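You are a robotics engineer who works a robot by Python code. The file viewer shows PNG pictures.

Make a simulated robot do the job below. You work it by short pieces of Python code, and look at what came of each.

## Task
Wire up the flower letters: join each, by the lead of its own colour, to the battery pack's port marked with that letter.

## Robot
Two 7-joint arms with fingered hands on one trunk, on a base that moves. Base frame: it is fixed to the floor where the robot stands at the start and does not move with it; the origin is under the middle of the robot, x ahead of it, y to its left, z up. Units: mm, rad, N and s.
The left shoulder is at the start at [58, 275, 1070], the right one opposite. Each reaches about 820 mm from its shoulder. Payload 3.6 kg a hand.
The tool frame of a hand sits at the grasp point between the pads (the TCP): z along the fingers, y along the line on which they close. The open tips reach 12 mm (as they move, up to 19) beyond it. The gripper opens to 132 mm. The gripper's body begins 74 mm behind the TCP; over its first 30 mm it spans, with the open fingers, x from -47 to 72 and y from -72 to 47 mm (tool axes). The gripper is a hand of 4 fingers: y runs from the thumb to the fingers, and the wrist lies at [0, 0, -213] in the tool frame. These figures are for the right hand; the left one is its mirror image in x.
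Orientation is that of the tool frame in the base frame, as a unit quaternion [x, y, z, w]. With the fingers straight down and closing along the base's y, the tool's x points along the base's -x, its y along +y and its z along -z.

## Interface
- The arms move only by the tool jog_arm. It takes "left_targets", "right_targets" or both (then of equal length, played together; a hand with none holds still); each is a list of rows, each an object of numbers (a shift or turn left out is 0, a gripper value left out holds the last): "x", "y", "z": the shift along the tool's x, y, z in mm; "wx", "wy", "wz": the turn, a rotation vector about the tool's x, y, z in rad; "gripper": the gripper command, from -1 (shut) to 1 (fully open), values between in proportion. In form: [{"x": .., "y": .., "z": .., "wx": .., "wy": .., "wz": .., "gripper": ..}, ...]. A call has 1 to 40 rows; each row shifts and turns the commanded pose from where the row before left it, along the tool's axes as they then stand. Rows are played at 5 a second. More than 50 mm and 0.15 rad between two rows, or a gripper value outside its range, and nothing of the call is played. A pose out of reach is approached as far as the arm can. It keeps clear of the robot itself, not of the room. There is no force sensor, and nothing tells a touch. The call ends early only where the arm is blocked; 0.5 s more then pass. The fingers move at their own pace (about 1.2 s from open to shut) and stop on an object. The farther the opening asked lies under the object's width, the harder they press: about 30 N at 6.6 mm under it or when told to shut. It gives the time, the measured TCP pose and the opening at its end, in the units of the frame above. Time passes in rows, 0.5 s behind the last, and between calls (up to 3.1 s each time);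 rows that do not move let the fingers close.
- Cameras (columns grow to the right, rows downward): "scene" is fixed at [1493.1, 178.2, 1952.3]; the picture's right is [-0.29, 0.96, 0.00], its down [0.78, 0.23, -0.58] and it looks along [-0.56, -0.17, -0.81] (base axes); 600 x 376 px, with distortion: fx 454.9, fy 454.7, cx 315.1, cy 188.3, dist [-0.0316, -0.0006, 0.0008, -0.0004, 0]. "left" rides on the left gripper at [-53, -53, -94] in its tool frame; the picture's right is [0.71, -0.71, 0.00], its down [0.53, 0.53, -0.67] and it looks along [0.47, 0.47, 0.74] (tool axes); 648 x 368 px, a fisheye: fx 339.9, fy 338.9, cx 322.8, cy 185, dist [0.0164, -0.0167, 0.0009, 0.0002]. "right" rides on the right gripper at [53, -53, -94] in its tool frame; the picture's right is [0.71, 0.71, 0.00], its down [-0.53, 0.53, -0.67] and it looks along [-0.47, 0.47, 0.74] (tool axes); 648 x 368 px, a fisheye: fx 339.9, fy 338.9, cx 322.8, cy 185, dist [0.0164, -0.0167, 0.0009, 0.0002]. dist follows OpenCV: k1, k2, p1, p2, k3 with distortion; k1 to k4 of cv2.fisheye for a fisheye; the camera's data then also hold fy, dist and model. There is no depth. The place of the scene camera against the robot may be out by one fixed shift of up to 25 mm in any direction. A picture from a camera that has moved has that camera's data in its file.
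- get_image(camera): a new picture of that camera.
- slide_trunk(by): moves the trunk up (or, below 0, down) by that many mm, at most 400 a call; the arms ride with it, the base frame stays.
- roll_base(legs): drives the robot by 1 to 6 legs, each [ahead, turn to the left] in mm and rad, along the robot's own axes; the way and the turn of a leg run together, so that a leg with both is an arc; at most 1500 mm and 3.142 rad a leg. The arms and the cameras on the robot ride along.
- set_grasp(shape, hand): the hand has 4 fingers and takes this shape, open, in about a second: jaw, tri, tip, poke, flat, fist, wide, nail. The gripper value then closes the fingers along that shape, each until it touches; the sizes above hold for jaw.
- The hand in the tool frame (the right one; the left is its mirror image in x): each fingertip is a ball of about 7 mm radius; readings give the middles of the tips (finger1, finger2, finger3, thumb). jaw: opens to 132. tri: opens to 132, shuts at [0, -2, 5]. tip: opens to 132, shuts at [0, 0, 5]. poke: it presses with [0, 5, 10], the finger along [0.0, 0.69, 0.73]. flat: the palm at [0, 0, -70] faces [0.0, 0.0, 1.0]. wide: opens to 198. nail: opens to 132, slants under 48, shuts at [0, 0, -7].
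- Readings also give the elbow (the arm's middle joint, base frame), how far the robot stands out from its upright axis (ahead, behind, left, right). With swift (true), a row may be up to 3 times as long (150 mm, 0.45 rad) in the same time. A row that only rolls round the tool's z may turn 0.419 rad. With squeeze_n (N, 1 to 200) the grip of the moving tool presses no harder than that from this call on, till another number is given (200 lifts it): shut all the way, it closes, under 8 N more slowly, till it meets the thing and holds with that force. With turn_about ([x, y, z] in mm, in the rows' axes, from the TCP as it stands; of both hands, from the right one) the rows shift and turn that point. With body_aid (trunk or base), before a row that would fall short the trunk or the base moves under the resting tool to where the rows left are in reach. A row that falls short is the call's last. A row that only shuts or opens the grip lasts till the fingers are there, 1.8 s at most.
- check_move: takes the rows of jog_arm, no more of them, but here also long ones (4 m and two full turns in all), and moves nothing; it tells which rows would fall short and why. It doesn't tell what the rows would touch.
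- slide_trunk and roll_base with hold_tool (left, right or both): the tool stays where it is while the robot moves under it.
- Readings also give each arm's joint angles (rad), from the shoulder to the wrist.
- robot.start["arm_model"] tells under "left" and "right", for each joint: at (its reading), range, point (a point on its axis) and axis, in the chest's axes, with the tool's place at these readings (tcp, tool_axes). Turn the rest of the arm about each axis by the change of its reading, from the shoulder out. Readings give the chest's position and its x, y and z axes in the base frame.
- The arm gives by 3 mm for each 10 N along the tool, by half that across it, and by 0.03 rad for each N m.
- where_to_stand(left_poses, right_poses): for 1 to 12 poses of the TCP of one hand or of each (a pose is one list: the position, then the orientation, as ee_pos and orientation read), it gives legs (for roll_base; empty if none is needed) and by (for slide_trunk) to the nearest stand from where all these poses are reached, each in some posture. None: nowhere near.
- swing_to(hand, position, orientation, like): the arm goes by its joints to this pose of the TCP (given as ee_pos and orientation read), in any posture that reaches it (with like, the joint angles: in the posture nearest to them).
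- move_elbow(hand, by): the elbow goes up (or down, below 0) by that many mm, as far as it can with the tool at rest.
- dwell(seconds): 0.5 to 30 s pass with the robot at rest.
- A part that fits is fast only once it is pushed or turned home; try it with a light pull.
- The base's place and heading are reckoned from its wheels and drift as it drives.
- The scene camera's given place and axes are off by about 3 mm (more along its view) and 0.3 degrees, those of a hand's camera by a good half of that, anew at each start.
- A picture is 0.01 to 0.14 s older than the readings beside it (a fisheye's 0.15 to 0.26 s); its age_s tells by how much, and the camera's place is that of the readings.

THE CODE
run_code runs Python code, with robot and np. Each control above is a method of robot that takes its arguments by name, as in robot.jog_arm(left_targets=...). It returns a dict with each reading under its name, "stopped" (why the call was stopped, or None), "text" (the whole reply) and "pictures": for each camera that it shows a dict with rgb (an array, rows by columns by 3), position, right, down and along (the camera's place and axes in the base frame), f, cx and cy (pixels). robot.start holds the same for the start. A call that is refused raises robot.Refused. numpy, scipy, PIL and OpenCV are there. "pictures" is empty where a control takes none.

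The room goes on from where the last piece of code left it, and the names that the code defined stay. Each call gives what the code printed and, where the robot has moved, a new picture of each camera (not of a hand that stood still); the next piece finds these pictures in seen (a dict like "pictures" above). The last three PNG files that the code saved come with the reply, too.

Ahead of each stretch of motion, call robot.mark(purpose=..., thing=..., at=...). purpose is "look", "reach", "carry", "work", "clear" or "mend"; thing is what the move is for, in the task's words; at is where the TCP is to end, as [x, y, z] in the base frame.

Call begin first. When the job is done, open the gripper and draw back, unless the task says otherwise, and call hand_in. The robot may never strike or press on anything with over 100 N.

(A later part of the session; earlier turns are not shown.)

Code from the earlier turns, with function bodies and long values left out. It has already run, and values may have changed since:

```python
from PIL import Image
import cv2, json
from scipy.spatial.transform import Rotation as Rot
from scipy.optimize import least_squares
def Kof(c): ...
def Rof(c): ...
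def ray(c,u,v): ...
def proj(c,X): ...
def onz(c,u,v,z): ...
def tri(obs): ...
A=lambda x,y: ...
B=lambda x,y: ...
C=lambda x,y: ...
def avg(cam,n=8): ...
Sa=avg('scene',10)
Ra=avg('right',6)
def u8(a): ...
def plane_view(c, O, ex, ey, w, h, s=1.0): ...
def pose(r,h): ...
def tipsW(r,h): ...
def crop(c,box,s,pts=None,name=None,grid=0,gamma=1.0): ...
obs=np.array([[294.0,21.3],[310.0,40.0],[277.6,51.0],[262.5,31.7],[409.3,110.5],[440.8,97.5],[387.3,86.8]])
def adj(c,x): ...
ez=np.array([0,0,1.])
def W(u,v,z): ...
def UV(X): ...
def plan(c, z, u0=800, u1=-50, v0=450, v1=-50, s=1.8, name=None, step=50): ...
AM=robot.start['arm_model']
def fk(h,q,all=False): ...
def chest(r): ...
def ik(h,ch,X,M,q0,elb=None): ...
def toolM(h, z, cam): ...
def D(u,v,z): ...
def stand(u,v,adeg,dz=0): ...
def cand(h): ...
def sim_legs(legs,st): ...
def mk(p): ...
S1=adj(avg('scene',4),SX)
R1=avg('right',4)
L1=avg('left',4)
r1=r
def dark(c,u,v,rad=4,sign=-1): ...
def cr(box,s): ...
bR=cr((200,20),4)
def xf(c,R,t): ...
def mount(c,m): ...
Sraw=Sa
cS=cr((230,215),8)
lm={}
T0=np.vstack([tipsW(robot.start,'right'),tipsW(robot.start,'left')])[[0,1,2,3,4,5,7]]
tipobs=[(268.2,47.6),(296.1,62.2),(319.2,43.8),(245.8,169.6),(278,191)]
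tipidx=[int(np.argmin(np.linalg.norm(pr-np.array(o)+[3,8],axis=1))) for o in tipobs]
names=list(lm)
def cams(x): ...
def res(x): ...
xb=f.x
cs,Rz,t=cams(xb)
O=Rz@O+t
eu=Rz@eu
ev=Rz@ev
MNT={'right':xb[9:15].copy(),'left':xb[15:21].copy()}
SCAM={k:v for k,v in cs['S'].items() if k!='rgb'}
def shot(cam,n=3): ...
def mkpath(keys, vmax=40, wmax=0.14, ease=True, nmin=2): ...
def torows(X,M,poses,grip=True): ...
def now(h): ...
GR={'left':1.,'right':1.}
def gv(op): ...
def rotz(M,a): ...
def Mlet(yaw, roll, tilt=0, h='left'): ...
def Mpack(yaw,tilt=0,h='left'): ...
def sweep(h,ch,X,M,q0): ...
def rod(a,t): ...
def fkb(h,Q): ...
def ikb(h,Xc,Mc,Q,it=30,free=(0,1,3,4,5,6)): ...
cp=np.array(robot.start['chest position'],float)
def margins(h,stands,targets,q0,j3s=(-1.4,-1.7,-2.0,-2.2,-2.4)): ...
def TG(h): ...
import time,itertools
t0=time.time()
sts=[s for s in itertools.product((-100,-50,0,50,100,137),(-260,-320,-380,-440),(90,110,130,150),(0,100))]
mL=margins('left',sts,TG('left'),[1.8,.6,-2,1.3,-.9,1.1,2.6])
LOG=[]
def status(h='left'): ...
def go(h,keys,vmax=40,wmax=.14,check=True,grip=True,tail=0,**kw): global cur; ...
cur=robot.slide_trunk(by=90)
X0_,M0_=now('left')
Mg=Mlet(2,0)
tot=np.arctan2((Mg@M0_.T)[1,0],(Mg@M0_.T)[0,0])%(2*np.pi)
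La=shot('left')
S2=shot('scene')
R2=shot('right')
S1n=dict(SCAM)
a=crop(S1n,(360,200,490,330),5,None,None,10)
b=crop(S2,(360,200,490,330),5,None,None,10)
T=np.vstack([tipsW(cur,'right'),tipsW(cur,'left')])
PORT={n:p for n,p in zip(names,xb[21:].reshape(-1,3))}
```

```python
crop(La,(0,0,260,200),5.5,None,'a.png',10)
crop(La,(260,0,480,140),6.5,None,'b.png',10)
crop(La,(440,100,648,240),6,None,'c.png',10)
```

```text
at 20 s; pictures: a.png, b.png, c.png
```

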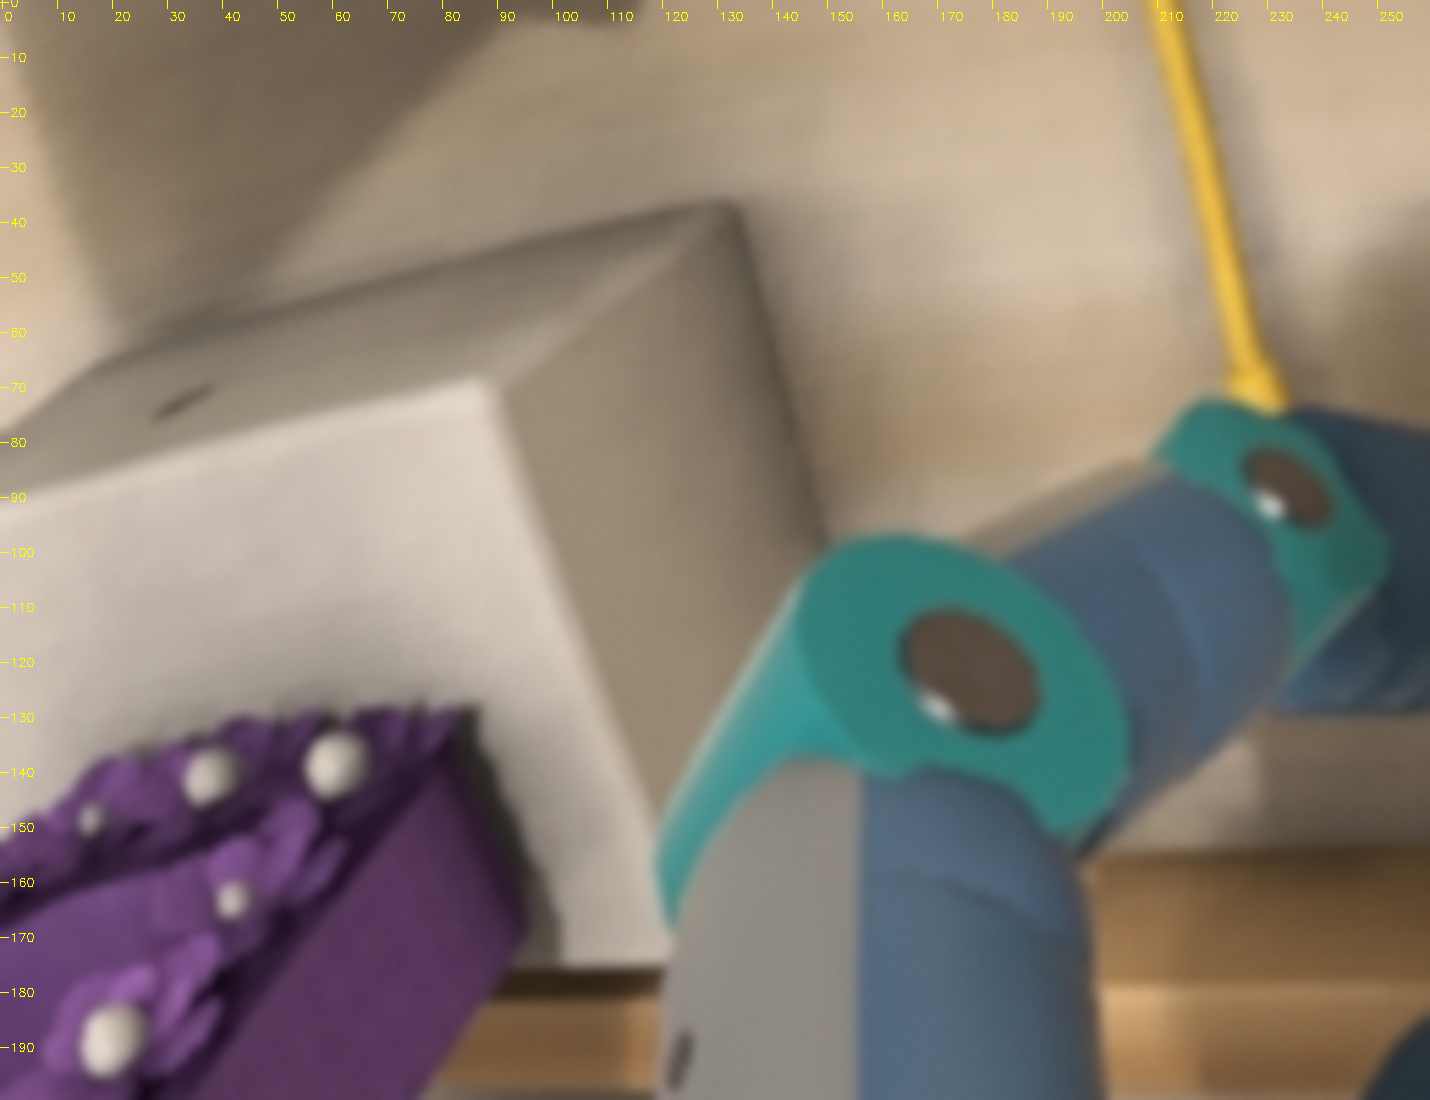

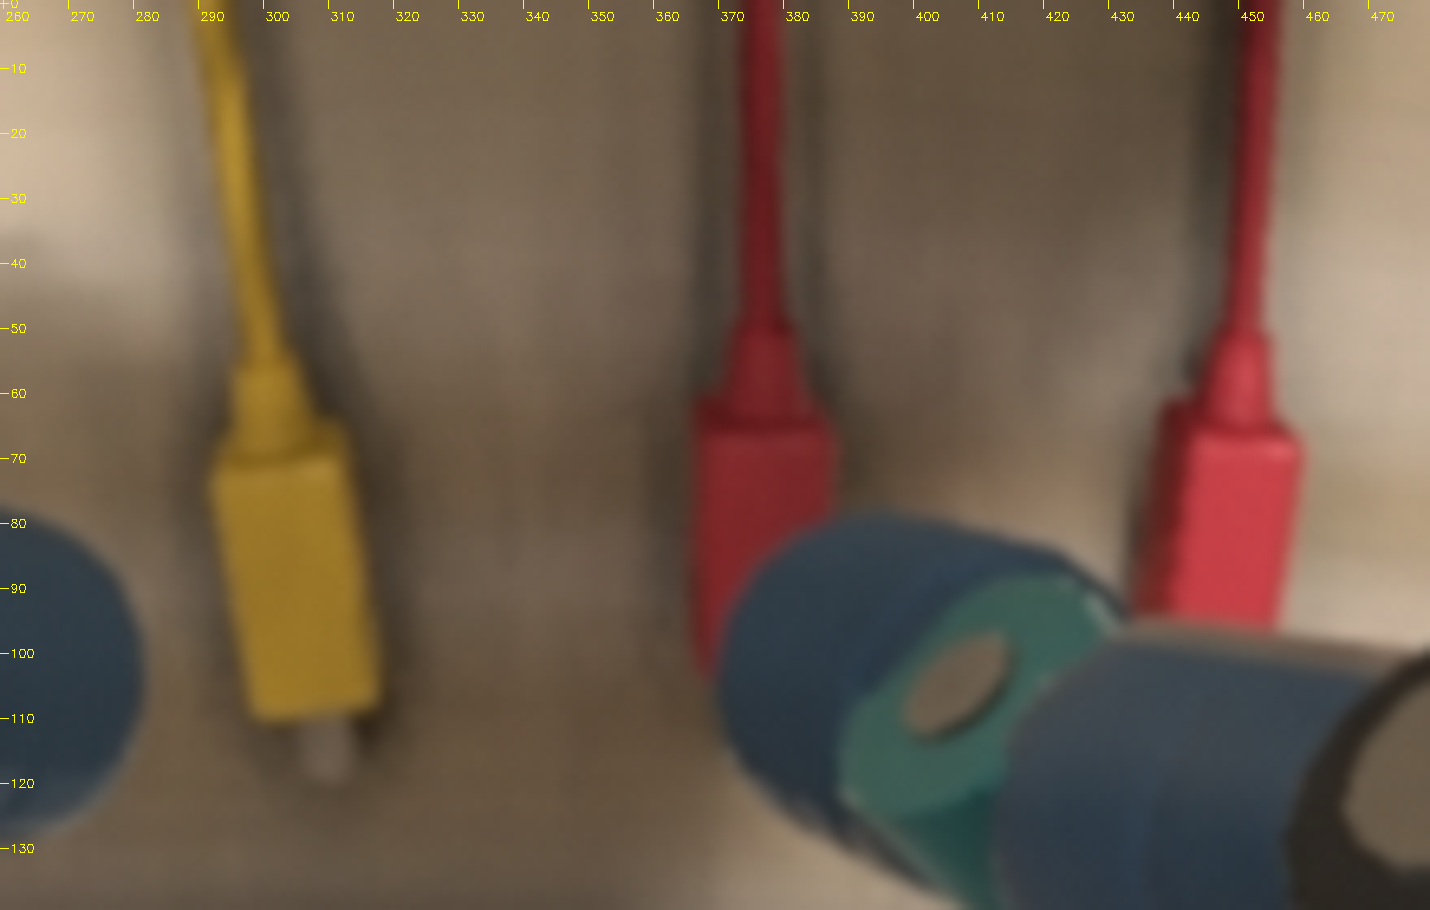

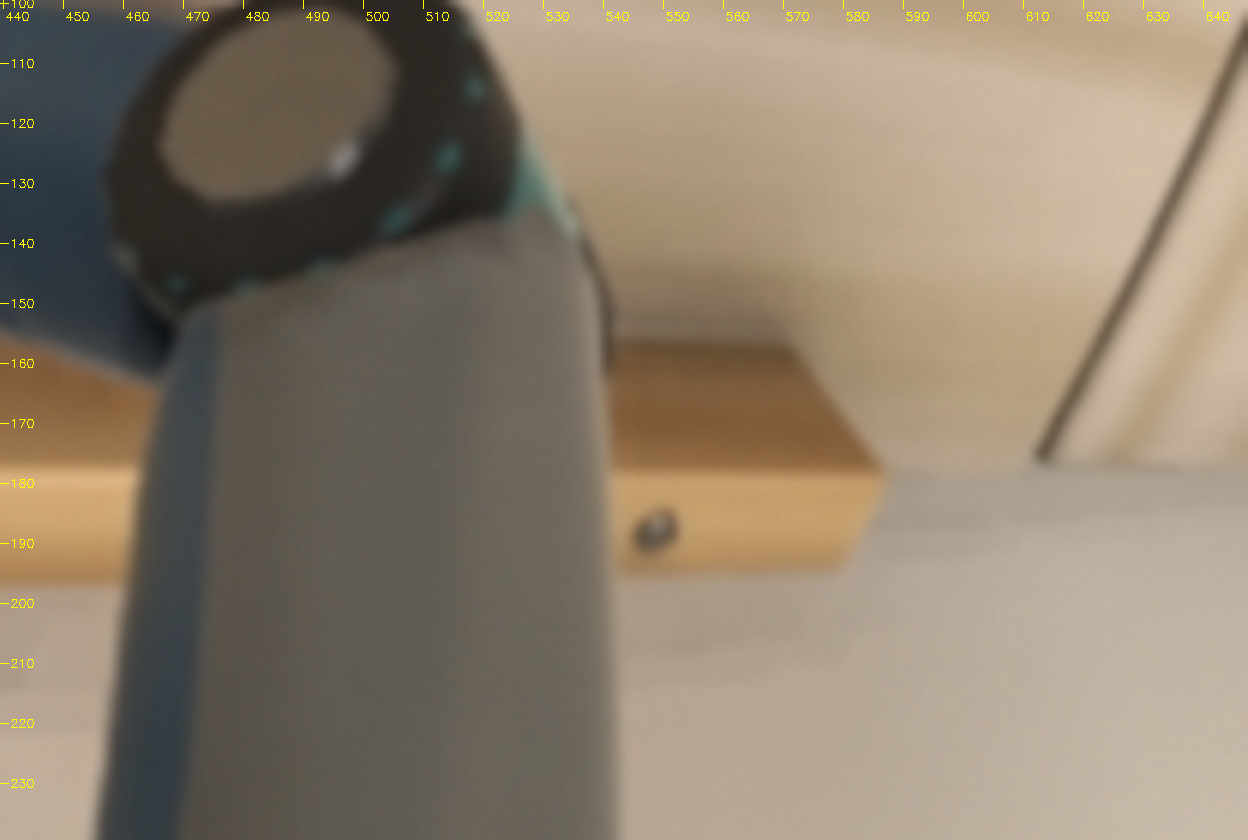

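```python
def frame(e):  # e=(Ox,Oy,angle of u) -> function UV->base
    a=np.array([np.cos(e[2]),np.sin(e[2]),0]); b=np.array([a[1],-a[0],0])
    return np.array([e[0],e[1],0]),np.array([a,b,[0,0,1.]])
def toB(e,P_): o,m=frame(e); return o+np.array(P_)@m
def toU(e,X): o,m=frame(e); return (np.array(X)-o)@m.T
E1=np.array([O[0],O[1],np.arctan2(eu[1],eu[0])])
O0=Rz.T@(O-t); e0=Rz.T@eu; E0=np.array([O0[0],O0[1],np.arctan2(e0[1],e0[0])])
SH={'S':(Sraw,'scene',0),'R0':(Ra,'right',0),'R1':(R1,'right',1),'L1':(L1,'left',1),'R2':(dict(R2['raw'],rgb=R2['rgb']),'right',2),'La':(dict(La['raw'],rgb=La['rgb']),'left',2)}
c2R=cr((240,20),4); aL=cr((0,0),5.5); bL=cr((260,0),6.5); dL=cr((440,100),6)
for n,p in zip('DARG',[(627,262),(670,317),(710,370),(748,420)]): lm[n].append(('R2',dark(R2,*c2R(*p),4),.3))
lm['yFR'].append(('R2',c2R(321,384),.7)); lm['yFL'].append(('R2',c2R(526,555),.7)); lm['tBR'].append(('R2',c2R(83,465),1))
lm['yport'].append(('R2',dark(R2,*c2R(428,452),4),.4))
lm['pport']=[('R1',dark(R1,*bR(848,820),3),.5),('R2',dark(R2,*c2R(705,706),3),.5),('La',dark(La,*aL(184,402),8),.5)]
lm['pFL']=[('S',B(331,908),.7),('R2',c2R(777,783),.7),('La',aL(490,378),1.)]
lm['pFR']=[('S',B(318,640),.7),('R1',bR(773,779),.7),('R2',c2R(636,664),.7)]
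lm['pFLb']=[('S',B(336,980),.8),('La',aL(733,201),1.)]
lm['cFR']=[('S',B(708,665),.7),('R2',c2R(923,521),.7)]
lm['cBR']=[('R1',bR(950,690),.7),('R2',c2R(786,573),.7)]
lm['y2']=[('S',cS(147,412),.5),('La',bL(295,575),1.5)]
lm['screw']=[('S',dark(Sa,*A(123,1157),3),.5),('La',dL(657,531),1.)]
lm['rBL']=lm['rBL'][:2]
TIPO=[(0,T0,obs),(1,np.vstack([tipsW(r1,'right'),tipsW(r1,'left')])[tipidx],np.array(tipobs))]
T=np.vstack([tipsW(cur,'right'),tipsW(cur,'left')]); b2=cr((200,0),4)
TIPO.append((2,T[[2,1,0]],np.array([b2(268,72),b2(384,130),b2(486,59)])))
EP=[E0,E1,E1+[0,0,.045]]
PRI=[]   # extra priors: functions of the point dict
PRI.append(lambda p:[(p['c1'][2]-p[k][2])/.7 for k in ('c2','p1','y2')]+[(p['c1'][2]-p['corner'][2]-6)/1.,(p['tBR'][2]-p['corner'][2])/.5,(p['pFLb'][2]-p['corner'][2])/.5]+[(p[k][2]-p['yFR'][2])/.5 for k in ('yFL','cFL','cBL','rBL','pFL','pFR','cFR','cBR')]+[(p[k][2]-p['D'][2])/.2 for k in 'GRA']+[(p['pport'][2]-p['yport'][2])/.3])
def onface(p,port,a,b):
    d=(p[b]-p[a])[:2]; d/=np.linalg.norm(d); e=(p[port]-p[a])[:2]; return (d[0]*e[1]-d[1]*e[0])/.5
PRI.append(lambda p:[onface(p,'yport','yFL','yFR'),onface(p,'pport','pFL','pFR')])
SXf=xb[:6].copy(); PT={}
def camof(name,sx,mnt):
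    c,k,e=SH[name]; return (adj(c,sx) if k=='scene' else mount(c,mnt[k])),e
def bundle(verbose=True):
    global SXf,EP,PT,MNT,O,eu,ev,SCAM
    names=list(lm); ne=len(EP)
    for n in names:
        if n not in PT:
            ob=[]
            for cn,uv,s in lm[n]:
                c,e=camof(cn,SXf,MNT); o,m=frame(EP[e]); o0,m0=frame(EP[-1]); R=m0.T@m; ob.append((xf(c,R,o0-R@o),*uv))
            PT[n]=toU(EP[-1],tri(ob)[0])
    bysh={}
    for i,n in enumerate(names):
        for cn,uv,s in lm[n]: bysh.setdefault(cn,[]).append((i,*uv,s))
    bysh={k:np.array(v) for k,v in bysh.items()}
    def un(x): return x[:6],{'right':x[6:12],'left':x[12:18]},[EP[0]]+list(x[18:18+3*(ne-1)].reshape(-1,3)),x[18+3*(ne-1):].reshape(-1,3)
    def res(x,rep=False):
        sx,mn,ep,X=un(x); o=[sx[:3]/15,sx[3:]/.004]+[mn[k]/np.array([1.2]*3+[.0025]*3) for k in mn]
        sc=adj(Sraw,sx)
        for e,Tb,ob in TIPO: o.append(((proj(sc,toB(ep[0],toU(ep[e],Tb)))-ob)/.7).ravel())
        for cn,a in bysh.items():
            c,e=camof(cn,sx,mn); d=(proj(c,toB(ep[e],X[a[:,0].astype(int)]))-a[:,1:3]); o.append((d/a[:,3:4]).ravel())
            if rep: print(cn,{names[int(i)]:tuple(np.round(k,1).tolist()) for i,k,s in zip(a[:,0],d,a[:,3]) if np.abs(k).max()>1.5*s},'rms',round(float(np.sqrt((d**2).mean())),2))
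        p=dict(zip(names,X))
        for g in PRI: o.append(np.array(g(p),float))
        for g in XPRI: o.append(np.array(g(p,mn,ep),float))
        return np.concatenate(o)
    x0=np.r_[SXf,MNT['right'],MNT['left'],np.ravel(EP[1:]),np.ravel([PT[n] for n in names])]
    f=least_squares(res,x0,x_scale='jac',loss='soft_l1',f_scale=2.)
    SXf,MNT,EP,X=un(f.x); PT.update(dict(zip(names,X)))
    if verbose:
        res(f.x,True); print('cost',round(f.cost,1),'n',len(f.fun)-len(f.x),'scene',SXf[:3],SXf[3:]*1e3,{k:(v[:3],v[3:]*1e3) for k,v in MNT.items()})
    setepoch(EP[-1])
def setepoch(e):
    global O,eu,ev,SCAM
    O,m=frame(e); eu,ev=m[0],m[1]; o0,m0=frame(EP[0]); R=m.T@m0
    SCAM={k:v for k,v in xf(adj(Sraw,SXf),R,O-R@o0).items() if k!='rgb'}
XPRI=[]
bundle()
for n in PT: print(n,PT[n])
print('robot',UV([*cur['robot x, y, heading'][:2],0]),np.degrees(np.arctan2(ev[1],ev[0])-cur['robot x, y, heading'][2]),'hand',UV(now('left')[0]))
```

```text
S {'cFL': (-0.1, -1.2)} rms 0.41
R0 {} rms 0.17
R1 {} rms 0.4
R2 {} rms 0.32
L1 {} rms 0.26
La {} rms 0.47
cost 57.8 n 99 scene [  7.9  11.1 -19.7] [-1.9  2.5  0.7] {'right': (array([0.2, 0.5, 1.8]), array([ 1. , -0.7, -0.9])), 'left': (array([-0.8, -0.9,  2.2]), array([-1. , -0.1, -1.2]))}
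D [ 79.3 169.9 839.9]
A [109.  172.9 839.9]
R [138.9 176.  840. ]
G [168.8 178.9 840. ]
corner [ -0.6   2.1 799.1]
yFR [ 29.3 283.1 852.5]
yFL [146.8 283.1 852.6]
yport [ 87.5 282.5 838.3]
tBR [  0.4 407.6 799.1]
c1 [380.8  73.7 805.5]
c2 [390.9  33.1 805.3]
p1 [585.  224.4 805.6]
cFL [365.9 181.5 852.4]
cBL [346.2 245.1 852.4]
rBL [331.8 106.6 852.5]
pport [286.7 288.8 838.4]
pFL [346.2 289.2 852.7]
pFR [229.4 289.2 852.5]
pFLb [343.9 290.9 799.1]
cFR [257.4 148.1 852.5]
cBR [236.8 211.7 852.5]
y2 [451.3 331.7 805.7]
screw [631.  390.5 831. ]
robot [ 138.  -283.2    0. ] 1.3750773860547503 hand [464.4 318.9 901.4]
at 20 s; pictures: none, as the robot has not moved
```

```python
ZT=799.2
def recal(c): d=mount(dict(c['raw']),MNT[c['cam']]); d.update(rgb=c['rgb'],raw=c['raw'],cam=c['cam'],state=c['state']); return d
La=recal(La)
for n,pts in dict(y2top=[(209,470),(347,456),(381,705),(252,722)],r1top=[(695,431),(838,428)],r2top=[(1190,432),(1303,441)]).items():
    print(n,[UV(onz(La,*bL(*p),ZT+12)) for p in pts])
print('y2 rear bottom',UV(onz(La,*bL(343,418),ZT)),'r1',UV(onz(La,*bL(695,398),ZT)),UV(onz(La,*bL(822,392),ZT)),'r2',UV(onz(La,*bL(1163,400),ZT)))
print('pin',[UV(onz(La,*bL(*p),ZT+6)) for p in [(301,750),(355,745),(329,785)]])
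print('relief',[UV(onz(La,*bL(*p),ZT+6)) for p in [(232,370),(298,358),(231,445),(313,435)]])
print('cable',[UV(onz(La,*bL(*p),ZT+4)) for p in [(742,200),(783,200)]])
v=plan(La,ZT+12,560,420,360,270,s=10,name='a.png',step=10)
```

```text
y2top [array([444.9, 319.1, 811.2]), array([456.9, 318. , 811.2]), array([459.5, 343. , 811.2]), array([447.5, 344.7, 811.2])]
r1top [array([487. , 315.3, 811.2]), array([499.5, 314.6, 811.2])]
r2top [array([531.6, 313. , 811.2]), array([542.6, 313. , 811.2])]
y2 rear bottom [456.2 319.  799.2] r1 [488.3 316.8 799.2] [500.1 315.8 799.2] r2 [532.9 314.5 799.2]
pin [array([451.5, 351.3, 805.2]), array([456.8, 350.8, 805.2]), array([454.1, 355.3, 805.2])]
relief [array([446.7, 311.9, 805.2]), array([452.6, 310.9, 805.2]), array([446.3, 319.2, 805.2]), array([453.7, 318.3, 805.2])]
cable [array([491. , 296.3, 803.2]), array([494.5, 296.2, 803.2])]
at 20 s; pictures: a.png
```

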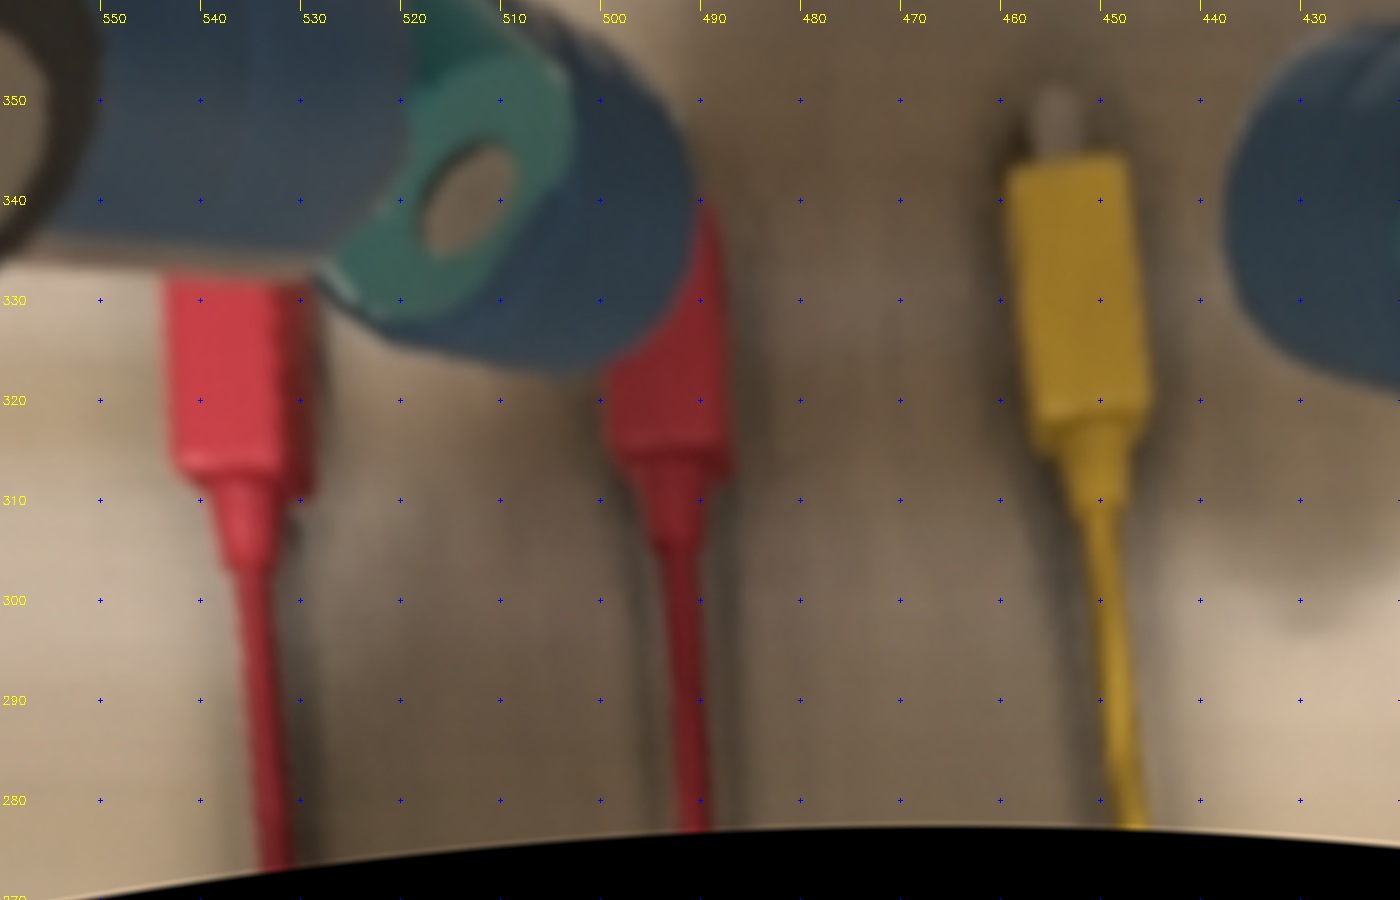

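```python
def intool(c):
    h=c['cam']; p,R=pose(c['state'],h); R=R.as_matrix(); d=xf({k:v for k,v in c.items() if k not in('raw','state')},R.T,-R.T@p); return d
ct=intool(La); print(ct['position'],ct['along'])
def onpl(c,u,v,ax,val):
    o,d=ray(c,u,v); return o+d*(val-o[ax])/d[ax]
for w in (6,7.5):
  print(w,'f1 PIP',onpl(ct,175.5,121.5,1,-w),'DIP',onpl(ct,233.5,88,1,-w),'| thumb PIP',onpl(ct,486,116,0,-w),'DIP',onpl(ct,406.5,104.5,0,-w))
ct1=intool(dict(mount(L1,MNT['left']),cam='left',state=r1))
print('open f1 PIP',onpl(ct1,136.5,109.5,1,-7),'DIP',onpl(ct1,150.5,36.5,1,-7),'thumb',onpl(ct1,515,107,0,-7),onpl(ct1,501.5,36.5,0,-7))
tp=np.array(cur['left_fingertips'])
crop(La,(110,50,560,368),3.4,proj(ct,tp),'a.png',20)
# side views of the fingers' planes
a=plane_view(ct,[-80,0,-100],[1,0,0],[0,0,1],160,125,5); b=plane_view(ct,[0,-80,-100],[0,1,0],[0,0,1],160,125,5)
v=np.ascontiguousarray(np.vstack([a,b]))
for k in (0,625):
    for x in range(-80,81,10):
        for z in range(-100,25,10): cv2.drawMarker(v,((x+80)*5,k+(z+100)*5),(255,255,0) if (x==0 or z==0) else (0,0,255),cv2.MARKER_CROSS,5,1)
Image.fromarray(v).save('b.png')
```

```text
[-54.2 -52.7 -90.1] [0.5 0.5 0.7]
6 f1 PIP [-51.8  -6.  -31.7] DIP [-43.4  -6.   -4.4] | thumb PIP [ -6.  -53.7 -30.9] DIP [ -6.  -37.5  -6.5]
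7.5 f1 PIP [-51.8  -7.5 -33.6] DIP [-43.7  -7.5  -7.1] | thumb PIP [ -7.5 -53.6 -32.7] DIP [ -7.5 -38.   -9.1]
open f1 PIP [-58.9  -7.  -35.4] DIP [-69.7  -7.   -8.2] thumb [ -7.  -61.2 -37.5] [ -7.  -71.5 -12.7]
at 20 s; pictures: a.png, b.png
```

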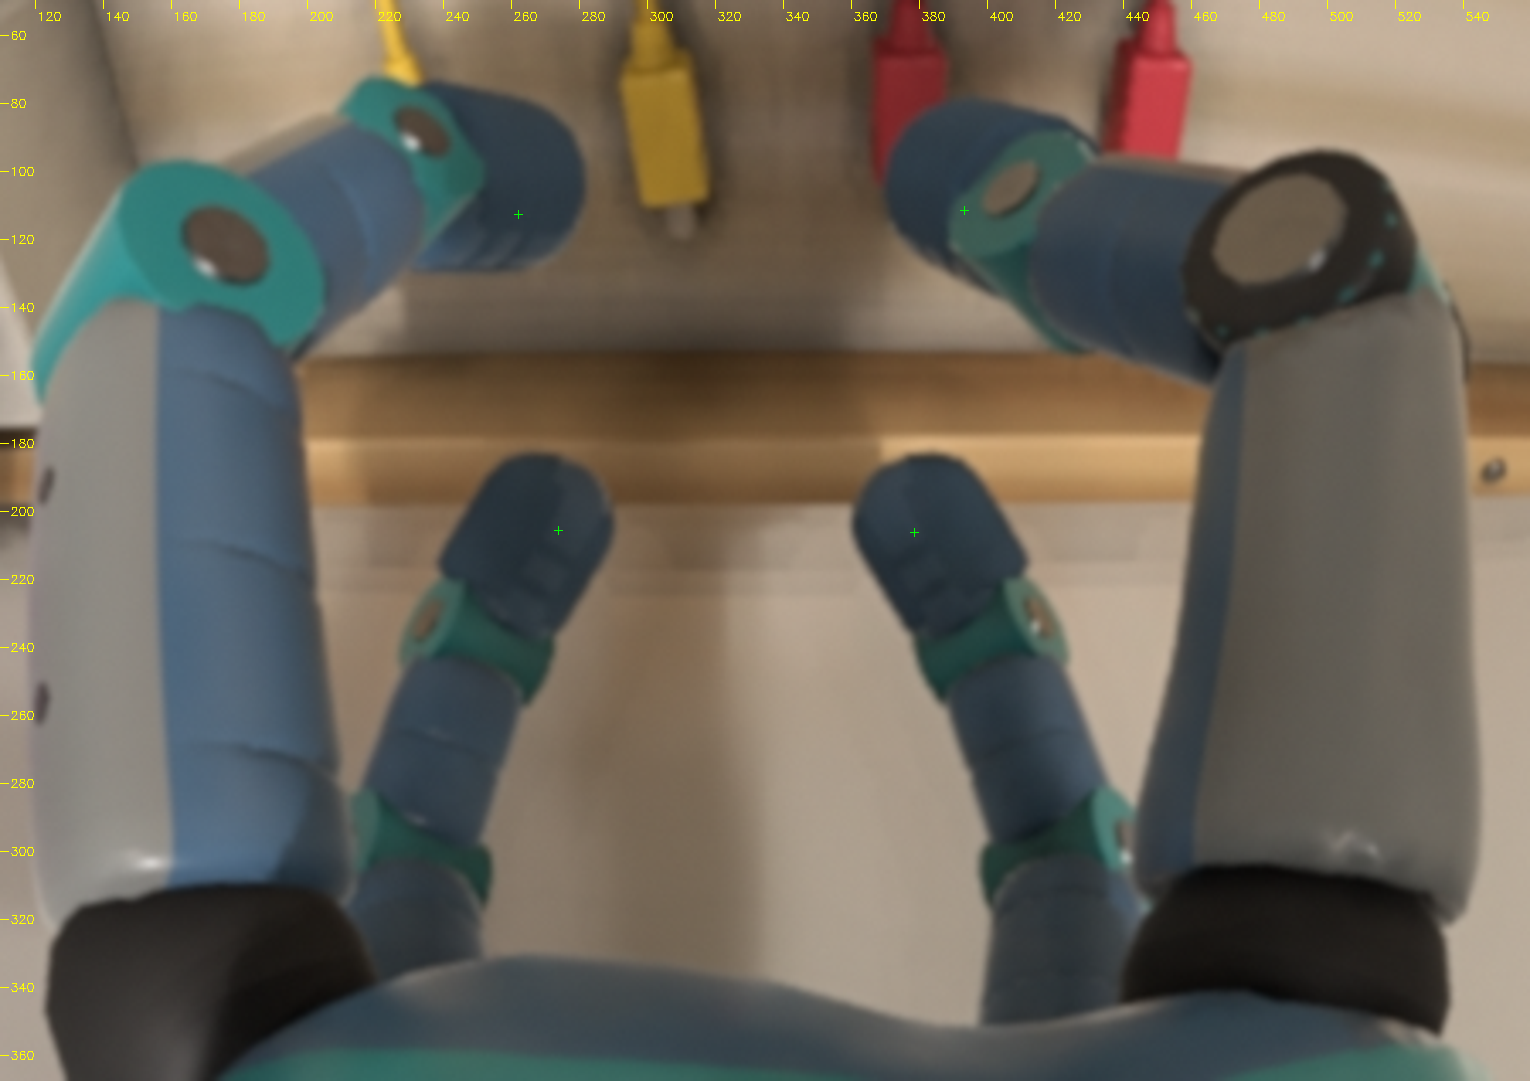

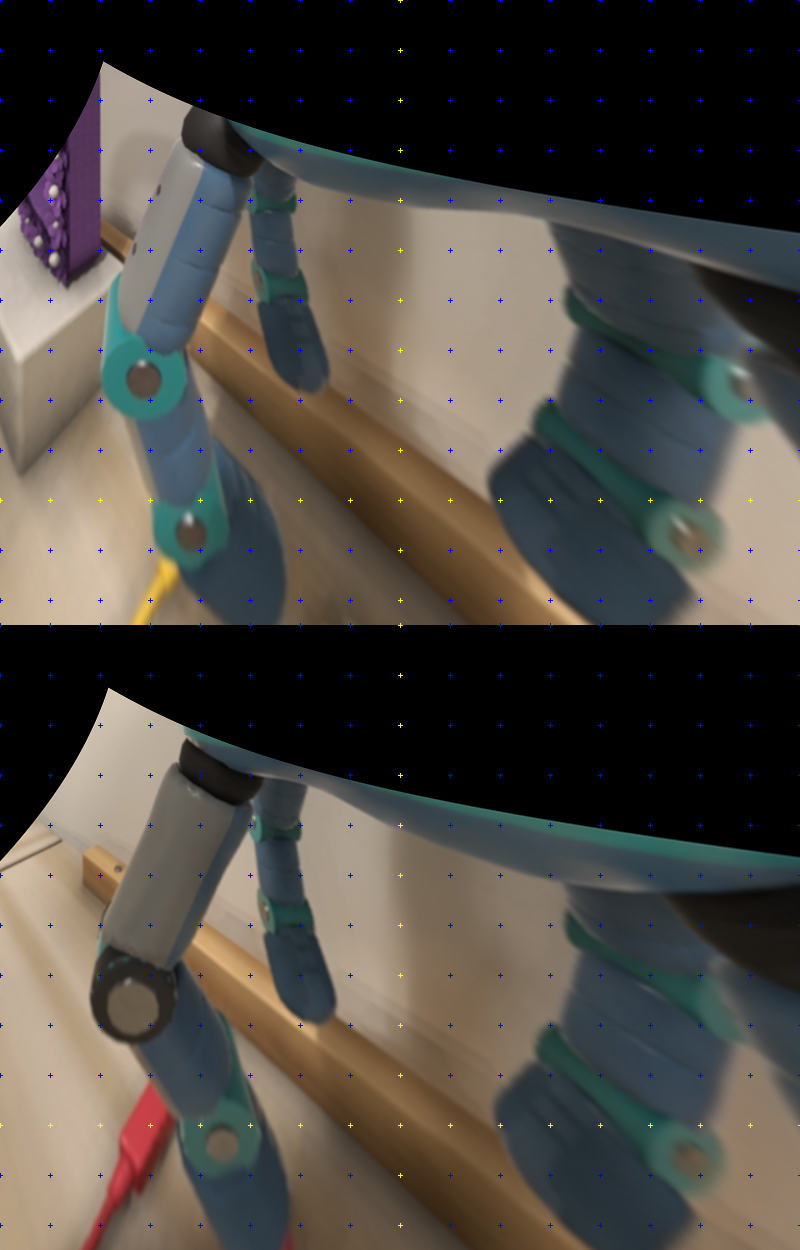

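```python
np.set_printoptions(precision=2)
BL=26.; PINL=10.; BW=11.8
def plugM(p,n,t=45,h='left'):
    t=np.radians(t); a=np.cos(t)*p+np.sin(t)*n; z=np.sin(t)*p-np.cos(t)*n
    return toolM(h,z,a),a,z
def tcpfor(F,p,n,t=45,s=5.,e=2.,h='left'):
    M,a,z=plugM(p,n,t,h); return F+(s-BL)*p+e*n+13*a-5*z,M
def pn(yaw,roll=0):
    y,r_=np.radians([yaw,roll]); p=D(np.sin(y),np.cos(y),0); l=np.cross(ez,p); return p,np.cos(r_)*ez+np.sin(r_)*l
def pnpack(yaw):
    y=np.radians(yaw); return -ez,-D(np.sin(y),np.cos(y),0)
def TG2():
    z=ZT+5.5
    return dict(r2=[tcpfor(W(538,339,z),*pn(2))],y1=[tcpfor(W(408,346,z),*pn(5))],p2=[tcpfor(W(619,252,z),*pn(-24))],c2=[tcpfor(W(378,30,z),*pn(-102))],
      Lr=[tcpfor(W(272,15,838),*pn(0,a)) for a in (0,25)],Lc=[tcpfor(W(312,165,838),*pn(-17,60))],Lp=[tcpfor(W(340,294,838),*pn(-25,60))],
      Ly=[tcpfor(W(87,283,838),*pn(0,a)) for a in (0,-15)],G=[tcpfor(W(169,179,840),*pnpack(30))],Dp=[tcpfor(W(79,170,840),*pnpack(30))])
def allsol(h,ch,X,M,j3s=(-1.2,-1.6,-2.0,-2.3)):
    cp_,cR_=ch; out=[]
    Q=np.array([[1.7,.6,j3,1.4,j5,j6,j7] for j3 in j3s for j5,j6 in ((-1.5,.8),(0,.8),(1.5,.8)) for j7 in (-2,0,2)],float)
    Q,e,P_=ikb(h,np.tile(cR_.T@(X-cp_),(len(Q),1)),np.tile(cR_.T@M,(len(Q),1,1)),Q,40)
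    for j3 in j3s:
        for q,ee,pp in zip(Q,e,P_):
            if q[2]==j3 and ee<1:
                q=q.copy()
                if q[5]<0: q[4]+=np.pi;q[5]*=-1;q[6]+=np.pi
                q[4:]=(q[4:]+np.pi)%(2*np.pi)-np.pi; out.append((q,UV(cp_+cR_@pp[3]).round())); break
    return out
for stv in [(138,-400,91.4,45)]:
  ch=stand(*stv)
  for n,alts in TG2().items():
    X,M=alts[0]; print(n,'wrist',UV(X-213*M[:,2]).round())
    for q,e in allsol('left',ch,X,M): print('    ',q,e)
```

```text
r2 wrist [532. 173. 970.]
     [ 1.15  0.98 -1.2   1.1  -2.13  0.64 -0.09] [ 606.  -97. 1042.]
     [ 1.34  1.01 -1.6   1.1  -2.    0.48  0.06] [ 598.  -85. 1083.]
     [ 1.53  0.97 -2.    1.1  -1.89  0.32  0.23] [ 578.  -71. 1118.]
     [ 1.66  0.9  -2.3   1.09 -1.84  0.18  0.4 ] [ 555.  -59. 1141.]
y1 wrist [394. 181. 970.]
     [ 1.22  0.75 -1.2   1.14 -2.42  0.87  0.25] [ 541.  -62. 1028.]
     [ 1.42  0.78 -1.6   1.14 -2.26  0.72  0.46] [ 533.  -49. 1076.]
     [ 1.61  0.73 -2.    1.14 -2.13  0.55  0.66] [ 508.  -39. 1120.]
     [ 1.74  0.65 -2.3   1.13 -2.05  0.41  0.84] [ 478.  -33. 1146.]
p2 wrist [687. 100. 970.]
     [ 0.98  1.3  -1.2   1.16 -1.    0.52 -1.47] [ 679. -172. 1067.]
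     [ 1.21  1.33 -1.6   1.17 -0.6   0.41 -1.7 ] [ 671. -158. 1099.]
     [ 1.43  1.29 -2.    1.16 -0.07  0.36 -2.06] [ 657. -141. 1127.]
     [ 1.58  1.23 -2.3   1.16  0.4   0.39 -2.39] [ 640. -124. 1146.]
c2 wrist [540.  65. 970.]
     [ 0.99  1.3  -1.2   1.68 -0.84  1.04 -2.3 ] [ 678. -171. 1067.]
     [ 1.27  1.33 -1.6   1.69 -0.62  0.92 -2.46] [ 668. -154. 1111.]
     [ 1.54  1.29 -2.    1.68 -0.36  0.83 -2.67] [ 649. -134. 1150.]
     [ 1.74  1.21 -2.3   1.68 -0.09  0.8  -2.88] [ 625. -117. 1180.]
Lr wrist [ 272. -151. 1003.]
     [ 0.97  0.71 -1.2   2.45 -2.84  1.91  0.83] [553. -98. 956.]
     [ 1.39  0.78 -1.6   2.46 -2.65  1.74  1.25] [ 536.  -51. 1068.]
     [ 1.81  0.68 -2.    2.45 -2.55  1.51  1.63] [ 474.  -37. 1176.]
     [ 2.15  0.45 -2.3   2.44 -2.52  1.26  1.99] [ 383.  -57. 1254.]
Lc wrist [497.  48. 921.]
     [ 0.91  1.18 -1.2   1.72 -0.29  0.22 -1.22] [ 664. -162. 1030.]
     [ 1.19  1.22 -1.6   1.72  0.7   0.26 -2.09] [ 654. -137. 1078.]
     [ 1.46  1.17 -2.    1.72  1.19  0.44 -2.45] [ 631. -112. 1121.]
     [ 1.65  1.08 -2.3   1.71  1.41  0.61 -2.54] [ 602.  -90. 1153.]
Lp wrist [540. 204. 921.]
     [ 1.15  0.75 -1.2   0.66 -0.31  0.95 -1.3 ] [ 549.  -71. 1010.]
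     [ 1.27  0.77 -1.6   0.67  0.12  0.94 -1.46] [ 545.  -62. 1035.]
     [ 1.39  0.75 -2.    0.66  0.55  0.98 -1.6 ] [ 532.  -52. 1056.]
     [ 1.47  0.7  -2.3   0.66  0.86  1.05 -1.69] [ 518.  -44. 1067.]
Ly wrist [  87.  117. 1003.]
     [ 1.45  0.08 -1.2   0.86 -2.57  1.16  0.47] [ 324.  -47. 1033.]
     [ 1.64  0.11 -1.6   0.86 -2.23  1.02  0.64] [ 317.  -40. 1081.]
     [ 1.82  0.07 -2.    0.86 -1.88  0.83  0.76] [ 294.  -47. 1122.]
     [ 1.94 -0.01 -2.3   0.85 -1.58  0.68  0.8 ] [ 268.  -61. 1143.]
G wrist [  86.   36. 1006.]
     [ 1.36  0.19 -1.2   1.34 -2.66  1.82 -2.12] [ 365.  -43. 1012.]
     [ 1.65  0.24 -1.6   1.34 -2.23  1.6  -1.86] [ 354.  -30. 1096.]
     [ 1.94  0.17 -2.    1.33 -1.85  1.3  -1.7 ] [ 311.  -46. 1169.]
     [ 2.14  0.03 -2.3   1.33 -1.55  1.03 -1.67] [ 262.  -77. 1206.]
Dp wrist [  -4.   27. 1006.]
     [ 1.48 -0.12 -1.2   0.92 -2.65  1.73 -2.13] [ 268.  -72. 1027.]
     [ 1.71 -0.08 -1.6   0.92 -2.16  1.56 -1.95] [ 259.  -65. 1085.]
     [ 1.94 -0.13 -2.    0.92 -1.69  1.32 -1.86] [ 231.  -82. 1135.]
     [ 2.1  -0.23 -2.3   0.91 -1.33  1.13 -1.87] [ 203. -108. 1158.]
at 20 s; pictures: none, as the robot has not moved
```

```python
np.set_printoptions(precision=1)
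robot.mark(purpose='reach',thing='the red lead\'s first plug',at=list(W(494,325,819)))
cur=robot.roll_base(legs=[[-115,0]]); print(cur['text'])
R3=shot('right'); Lb=shot('left'); S3=shot('scene')
allp=np.array([W(*p) for p in PT.values()])
crop(R3,(240,20,520,300),4,proj(R3,allp),'a.png',20)
crop(Lb,(0,0,648,368),2.4,proj(Lb,allp),'b.png',50)
```

```text
time: 21.6
left_ee_pos: [984.8, -35.0, 901.0]
left_orientation: [0.979, -0.202, -0.003, 0.0]
left_finger_gap: 47.0
left_shape: jaw
left_fingertips: [[-29.8, -0.2, 5.1], [0.4, 30.1, 5.1], [30.1, 0.2, 4.7], [-0.2, -30.5, 5.3]]
left_joint angles: [1.543, 0.906, -1.672, 1.058, -1.262, 1.304, 2.777]
left_elbow: [969.6, 246.4, 1186.2]
right_ee_pos: [402.6, -86.7, 1209.1]
right_orientation: [0.568, 0.823, -0.001, -0.002]
right_finger_gap: 132.1
right_shape: jaw
right_fingertips: [[72.4, -0.1, 4.9], [-0.3, 72.2, 5.3], [-72.3, 0.3, 5.1], [-0.2, -73.0, 5.7]]
right_joint angles: [1.854, 1.044, -1.042, 1.573, -1.148, 2.004, 2.648]
right_elbow: [151.1, -24.3, 1293.3]
trunk travel left (down, up): [-416.0, 260.0]
robot x, y, heading: [460.8, 392.3, -1.208]
stands out: [640.0, 250.0, 500.0, 505.0]
chest position: [459.2, 386.8, 1138.0]
chest axes: [[0.3565, -0.9337, -0.0331], [0.9342, 0.3567, 0.0], [0.0118, -0.0309, 0.9995]]
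at 22 s; pictures: scene, right, left, a.png, b.png
```

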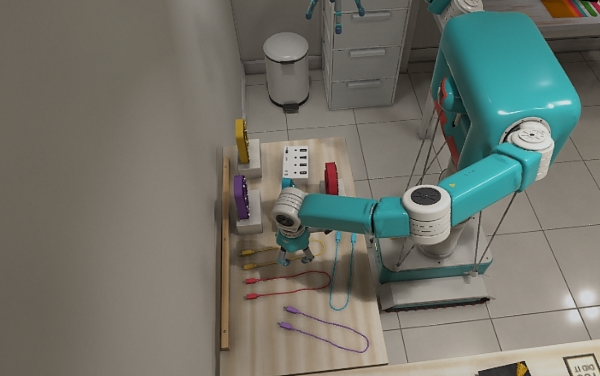

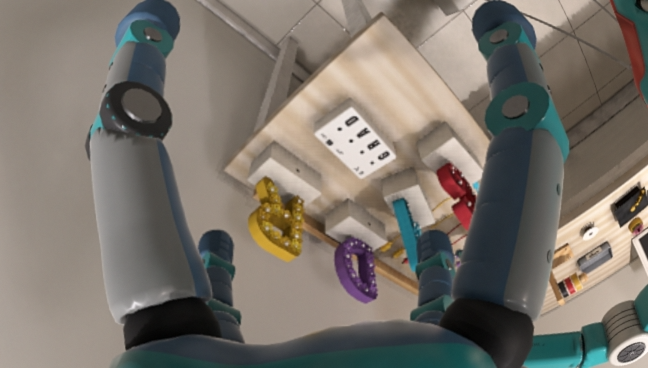

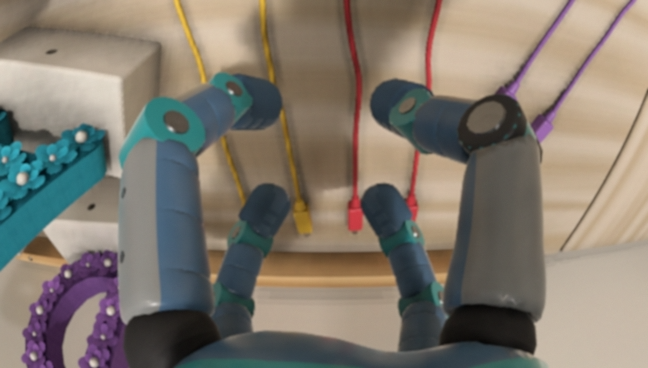

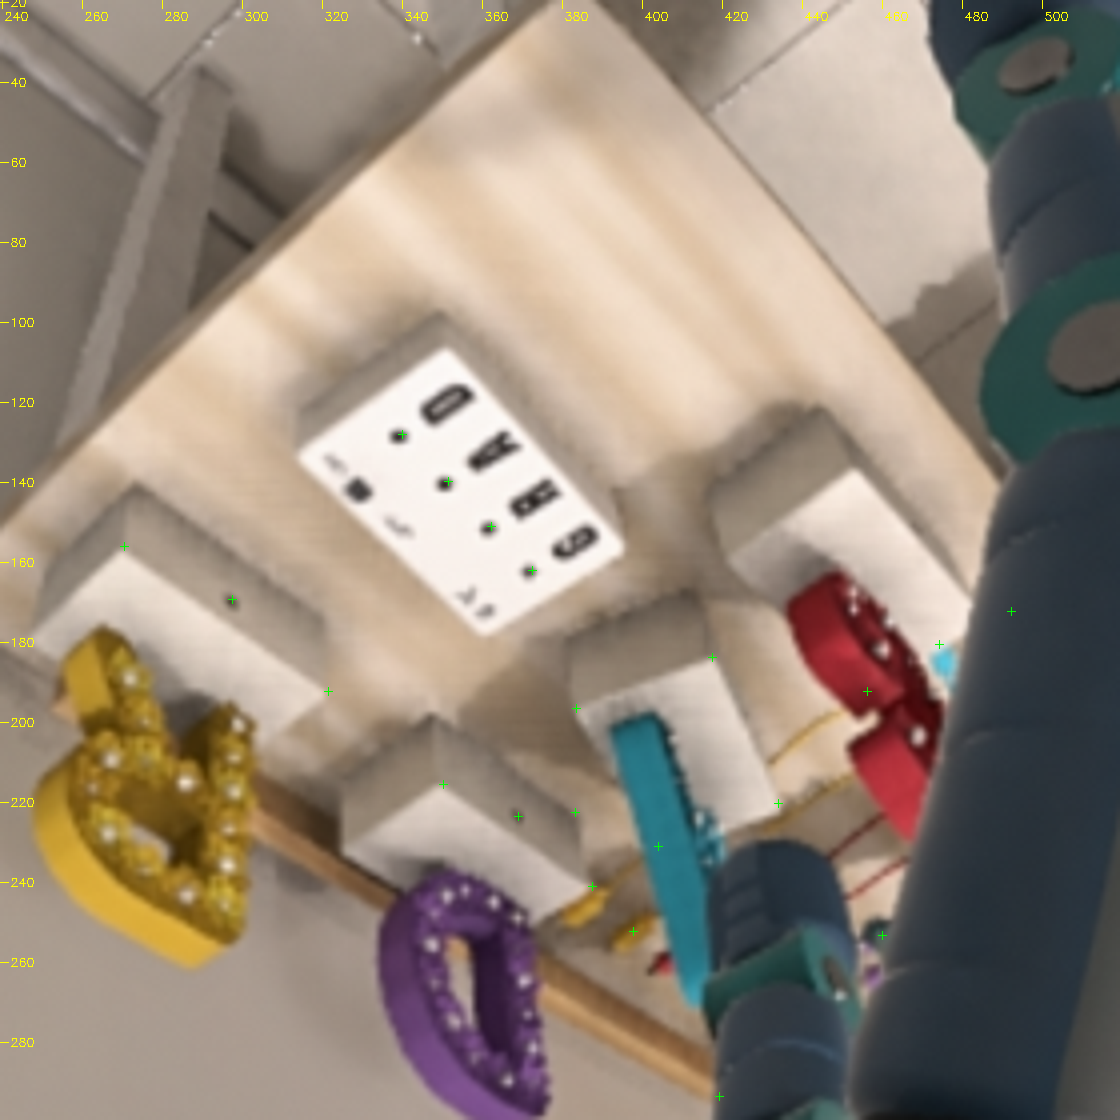

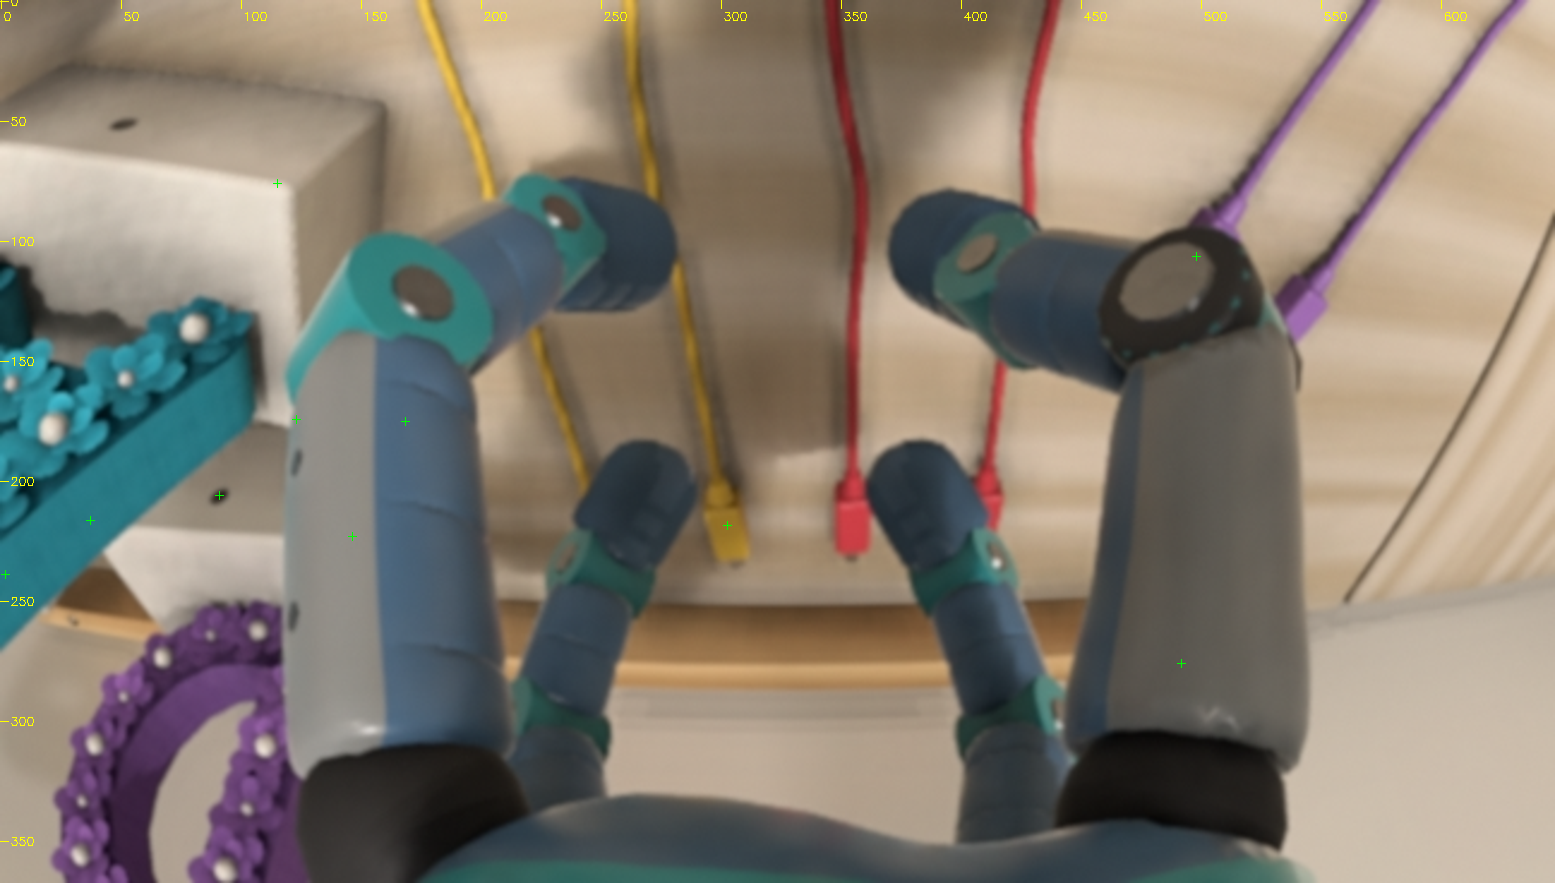

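```python
def addshot(name,c,e): SH[name]=(dict(c['raw'],rgb=c['rgb']),c['cam'],e)
def adddark(name,c,keys,rad=4,s=.3):
    for k in keys:
        p=proj(c,W(*PT[k]))[0]; q=dark(c,*p,rad); print(k,np.array(q)-p,end='; '); lm[k].append((name,q,s))
    print()
EP.append(EP[-1].copy()); addshot('R3',R3,3); addshot('Lb',Lb,3)
adddark('R3',R3,['D','A','R','G','yport','pport']); adddark('Lb',Lb,['pport'],6,.4)
f2=cr((0,0),2.4)
for n,p in dict(yFR=(122,552),yFL=(327,695),pFR=(441,786),pFL=(590,889),cFR=(709,659),cBR=(575,712),cFL=(778,807)).items(): lm[n].append(('R3',c2R(*p),.7))
lm['cFL'].append(('Lb',f2(293,183),1.2)); lm['y2'].append(('Lb',f2(727,524),1.))
lm['cport']=[('Lb',dark(Lb,*f2(123,124),8),.4)]; PT['cport']=np.array([311.5,165,838.3])
lm['rFR']=[('R3',c2R(854,470),.7),('S',B(975,548),1.)]; PT['rFR']=np.array([214,40,852.5])
lm['rBR']=[('R3',c2R(724,557),.7),('R0',C(510,678),.8)]; PT['rBR']=np.array([214,108,852.5])
lm['rFR'].append(('R0',C(664,712),.8))
lm['rFL']=[('S',B(1030,813),.7)]; PT['rFL']=np.array([331,39,852.5])
PRI.append(lambda p:[onface(p,'cport','cFL','cFR'),(p['cport'][2]-p['yport'][2])/.3]+[(p[k][2]-p['yFR'][2])/.5 for k in ('rFR','rBR','rFL')])
bundle()
for n in PT: print(n,PT[n])
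Lb=recal(Lb); La=recal(La)
print('r1 top corners',[UV(onz(Lb,*f2(*p),ZT+11)) for p in [(836,500),(868,500),(868,553),(836,553)]],[UV(onz(La,*bL(*p),ZT+11)) for p in [(695,431),(838,428)]])
```

```text
D [-0.9  0.7]; A [-0.9  0.7]; R [-0.8  0.5]; G [-0.9  0.5]; yport [-0.2  0.6]; pport [-0.1  0.1]; 
pport [0.3 0.2]; 
S {} rms 0.33
R0 {} rms 0.36
R1 {} rms 0.39
R2 {'cBR': (-0.8, 1.2)} rms 0.4
R3 {} rms 0.28
L1 {} rms 0.39
Lb {} rms 0.57
La {} rms 0.5
cost 67.9 n 135 scene [  8.4  11.9 -20.7] [-2.8  3.3  0.8] {'right': (array([0.1, 0.3, 2.5]), array([ 1.3, -1.4, -0.6])), 'left': (array([-2. , -0.5,  2.3]), array([-0.9,  0.5, -1.7]))}
D [ 79.  170.2 839.9]
A [108.7 173.2 839.9]
R [138.5 176.2 839.9]
G [168.3 179.2 840. ]
corner [ -0.8   2.8 799.7]
yFR [ 29.2 283.2 852.6]
yFL [146.6 283.2 852.7]
yport [ 87.4 282.5 838.1]
tBR [  0.2 407.2 799.7]
c1 [381.5  74.2 806.1]
c2 [391.6  33.7 806. ]
p1 [585.4 224.5 806.4]
cFL [367.8 181.8 852.3]
cBL [347.4 245.4 852.5]
rBL [332.8 106.9 852.6]
pport [285.5 288.9 838.3]
pFL [345.3 289.3 852.7]
pFR [228.7 289.3 852.6]
pFLb [343.3 290.9 799.7]
cFR [257.  147.8 852.5]
cBR [236.6 212.1 852.6]
y2 [450.3 331.5 806.1]
screw [630.9 390.4 830.8]
cport [311.6 163.9 838. ]
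rFR [216.   42.7 852.5]
rBR [215.2 109.5 852.6]
rFL [333.3  40.6 852.6]
r1 top corners [array([485.8, 315.6, 810.2]), array([496.1, 315.6, 810.2]), array([498. , 341.9, 810.2]), array([487. , 341.8, 810.2])] [array([485.7, 316.2, 810.2]), array([498.3, 315.5, 810.2])]
at 22 s; pictures: none, as the robot has not moved
```

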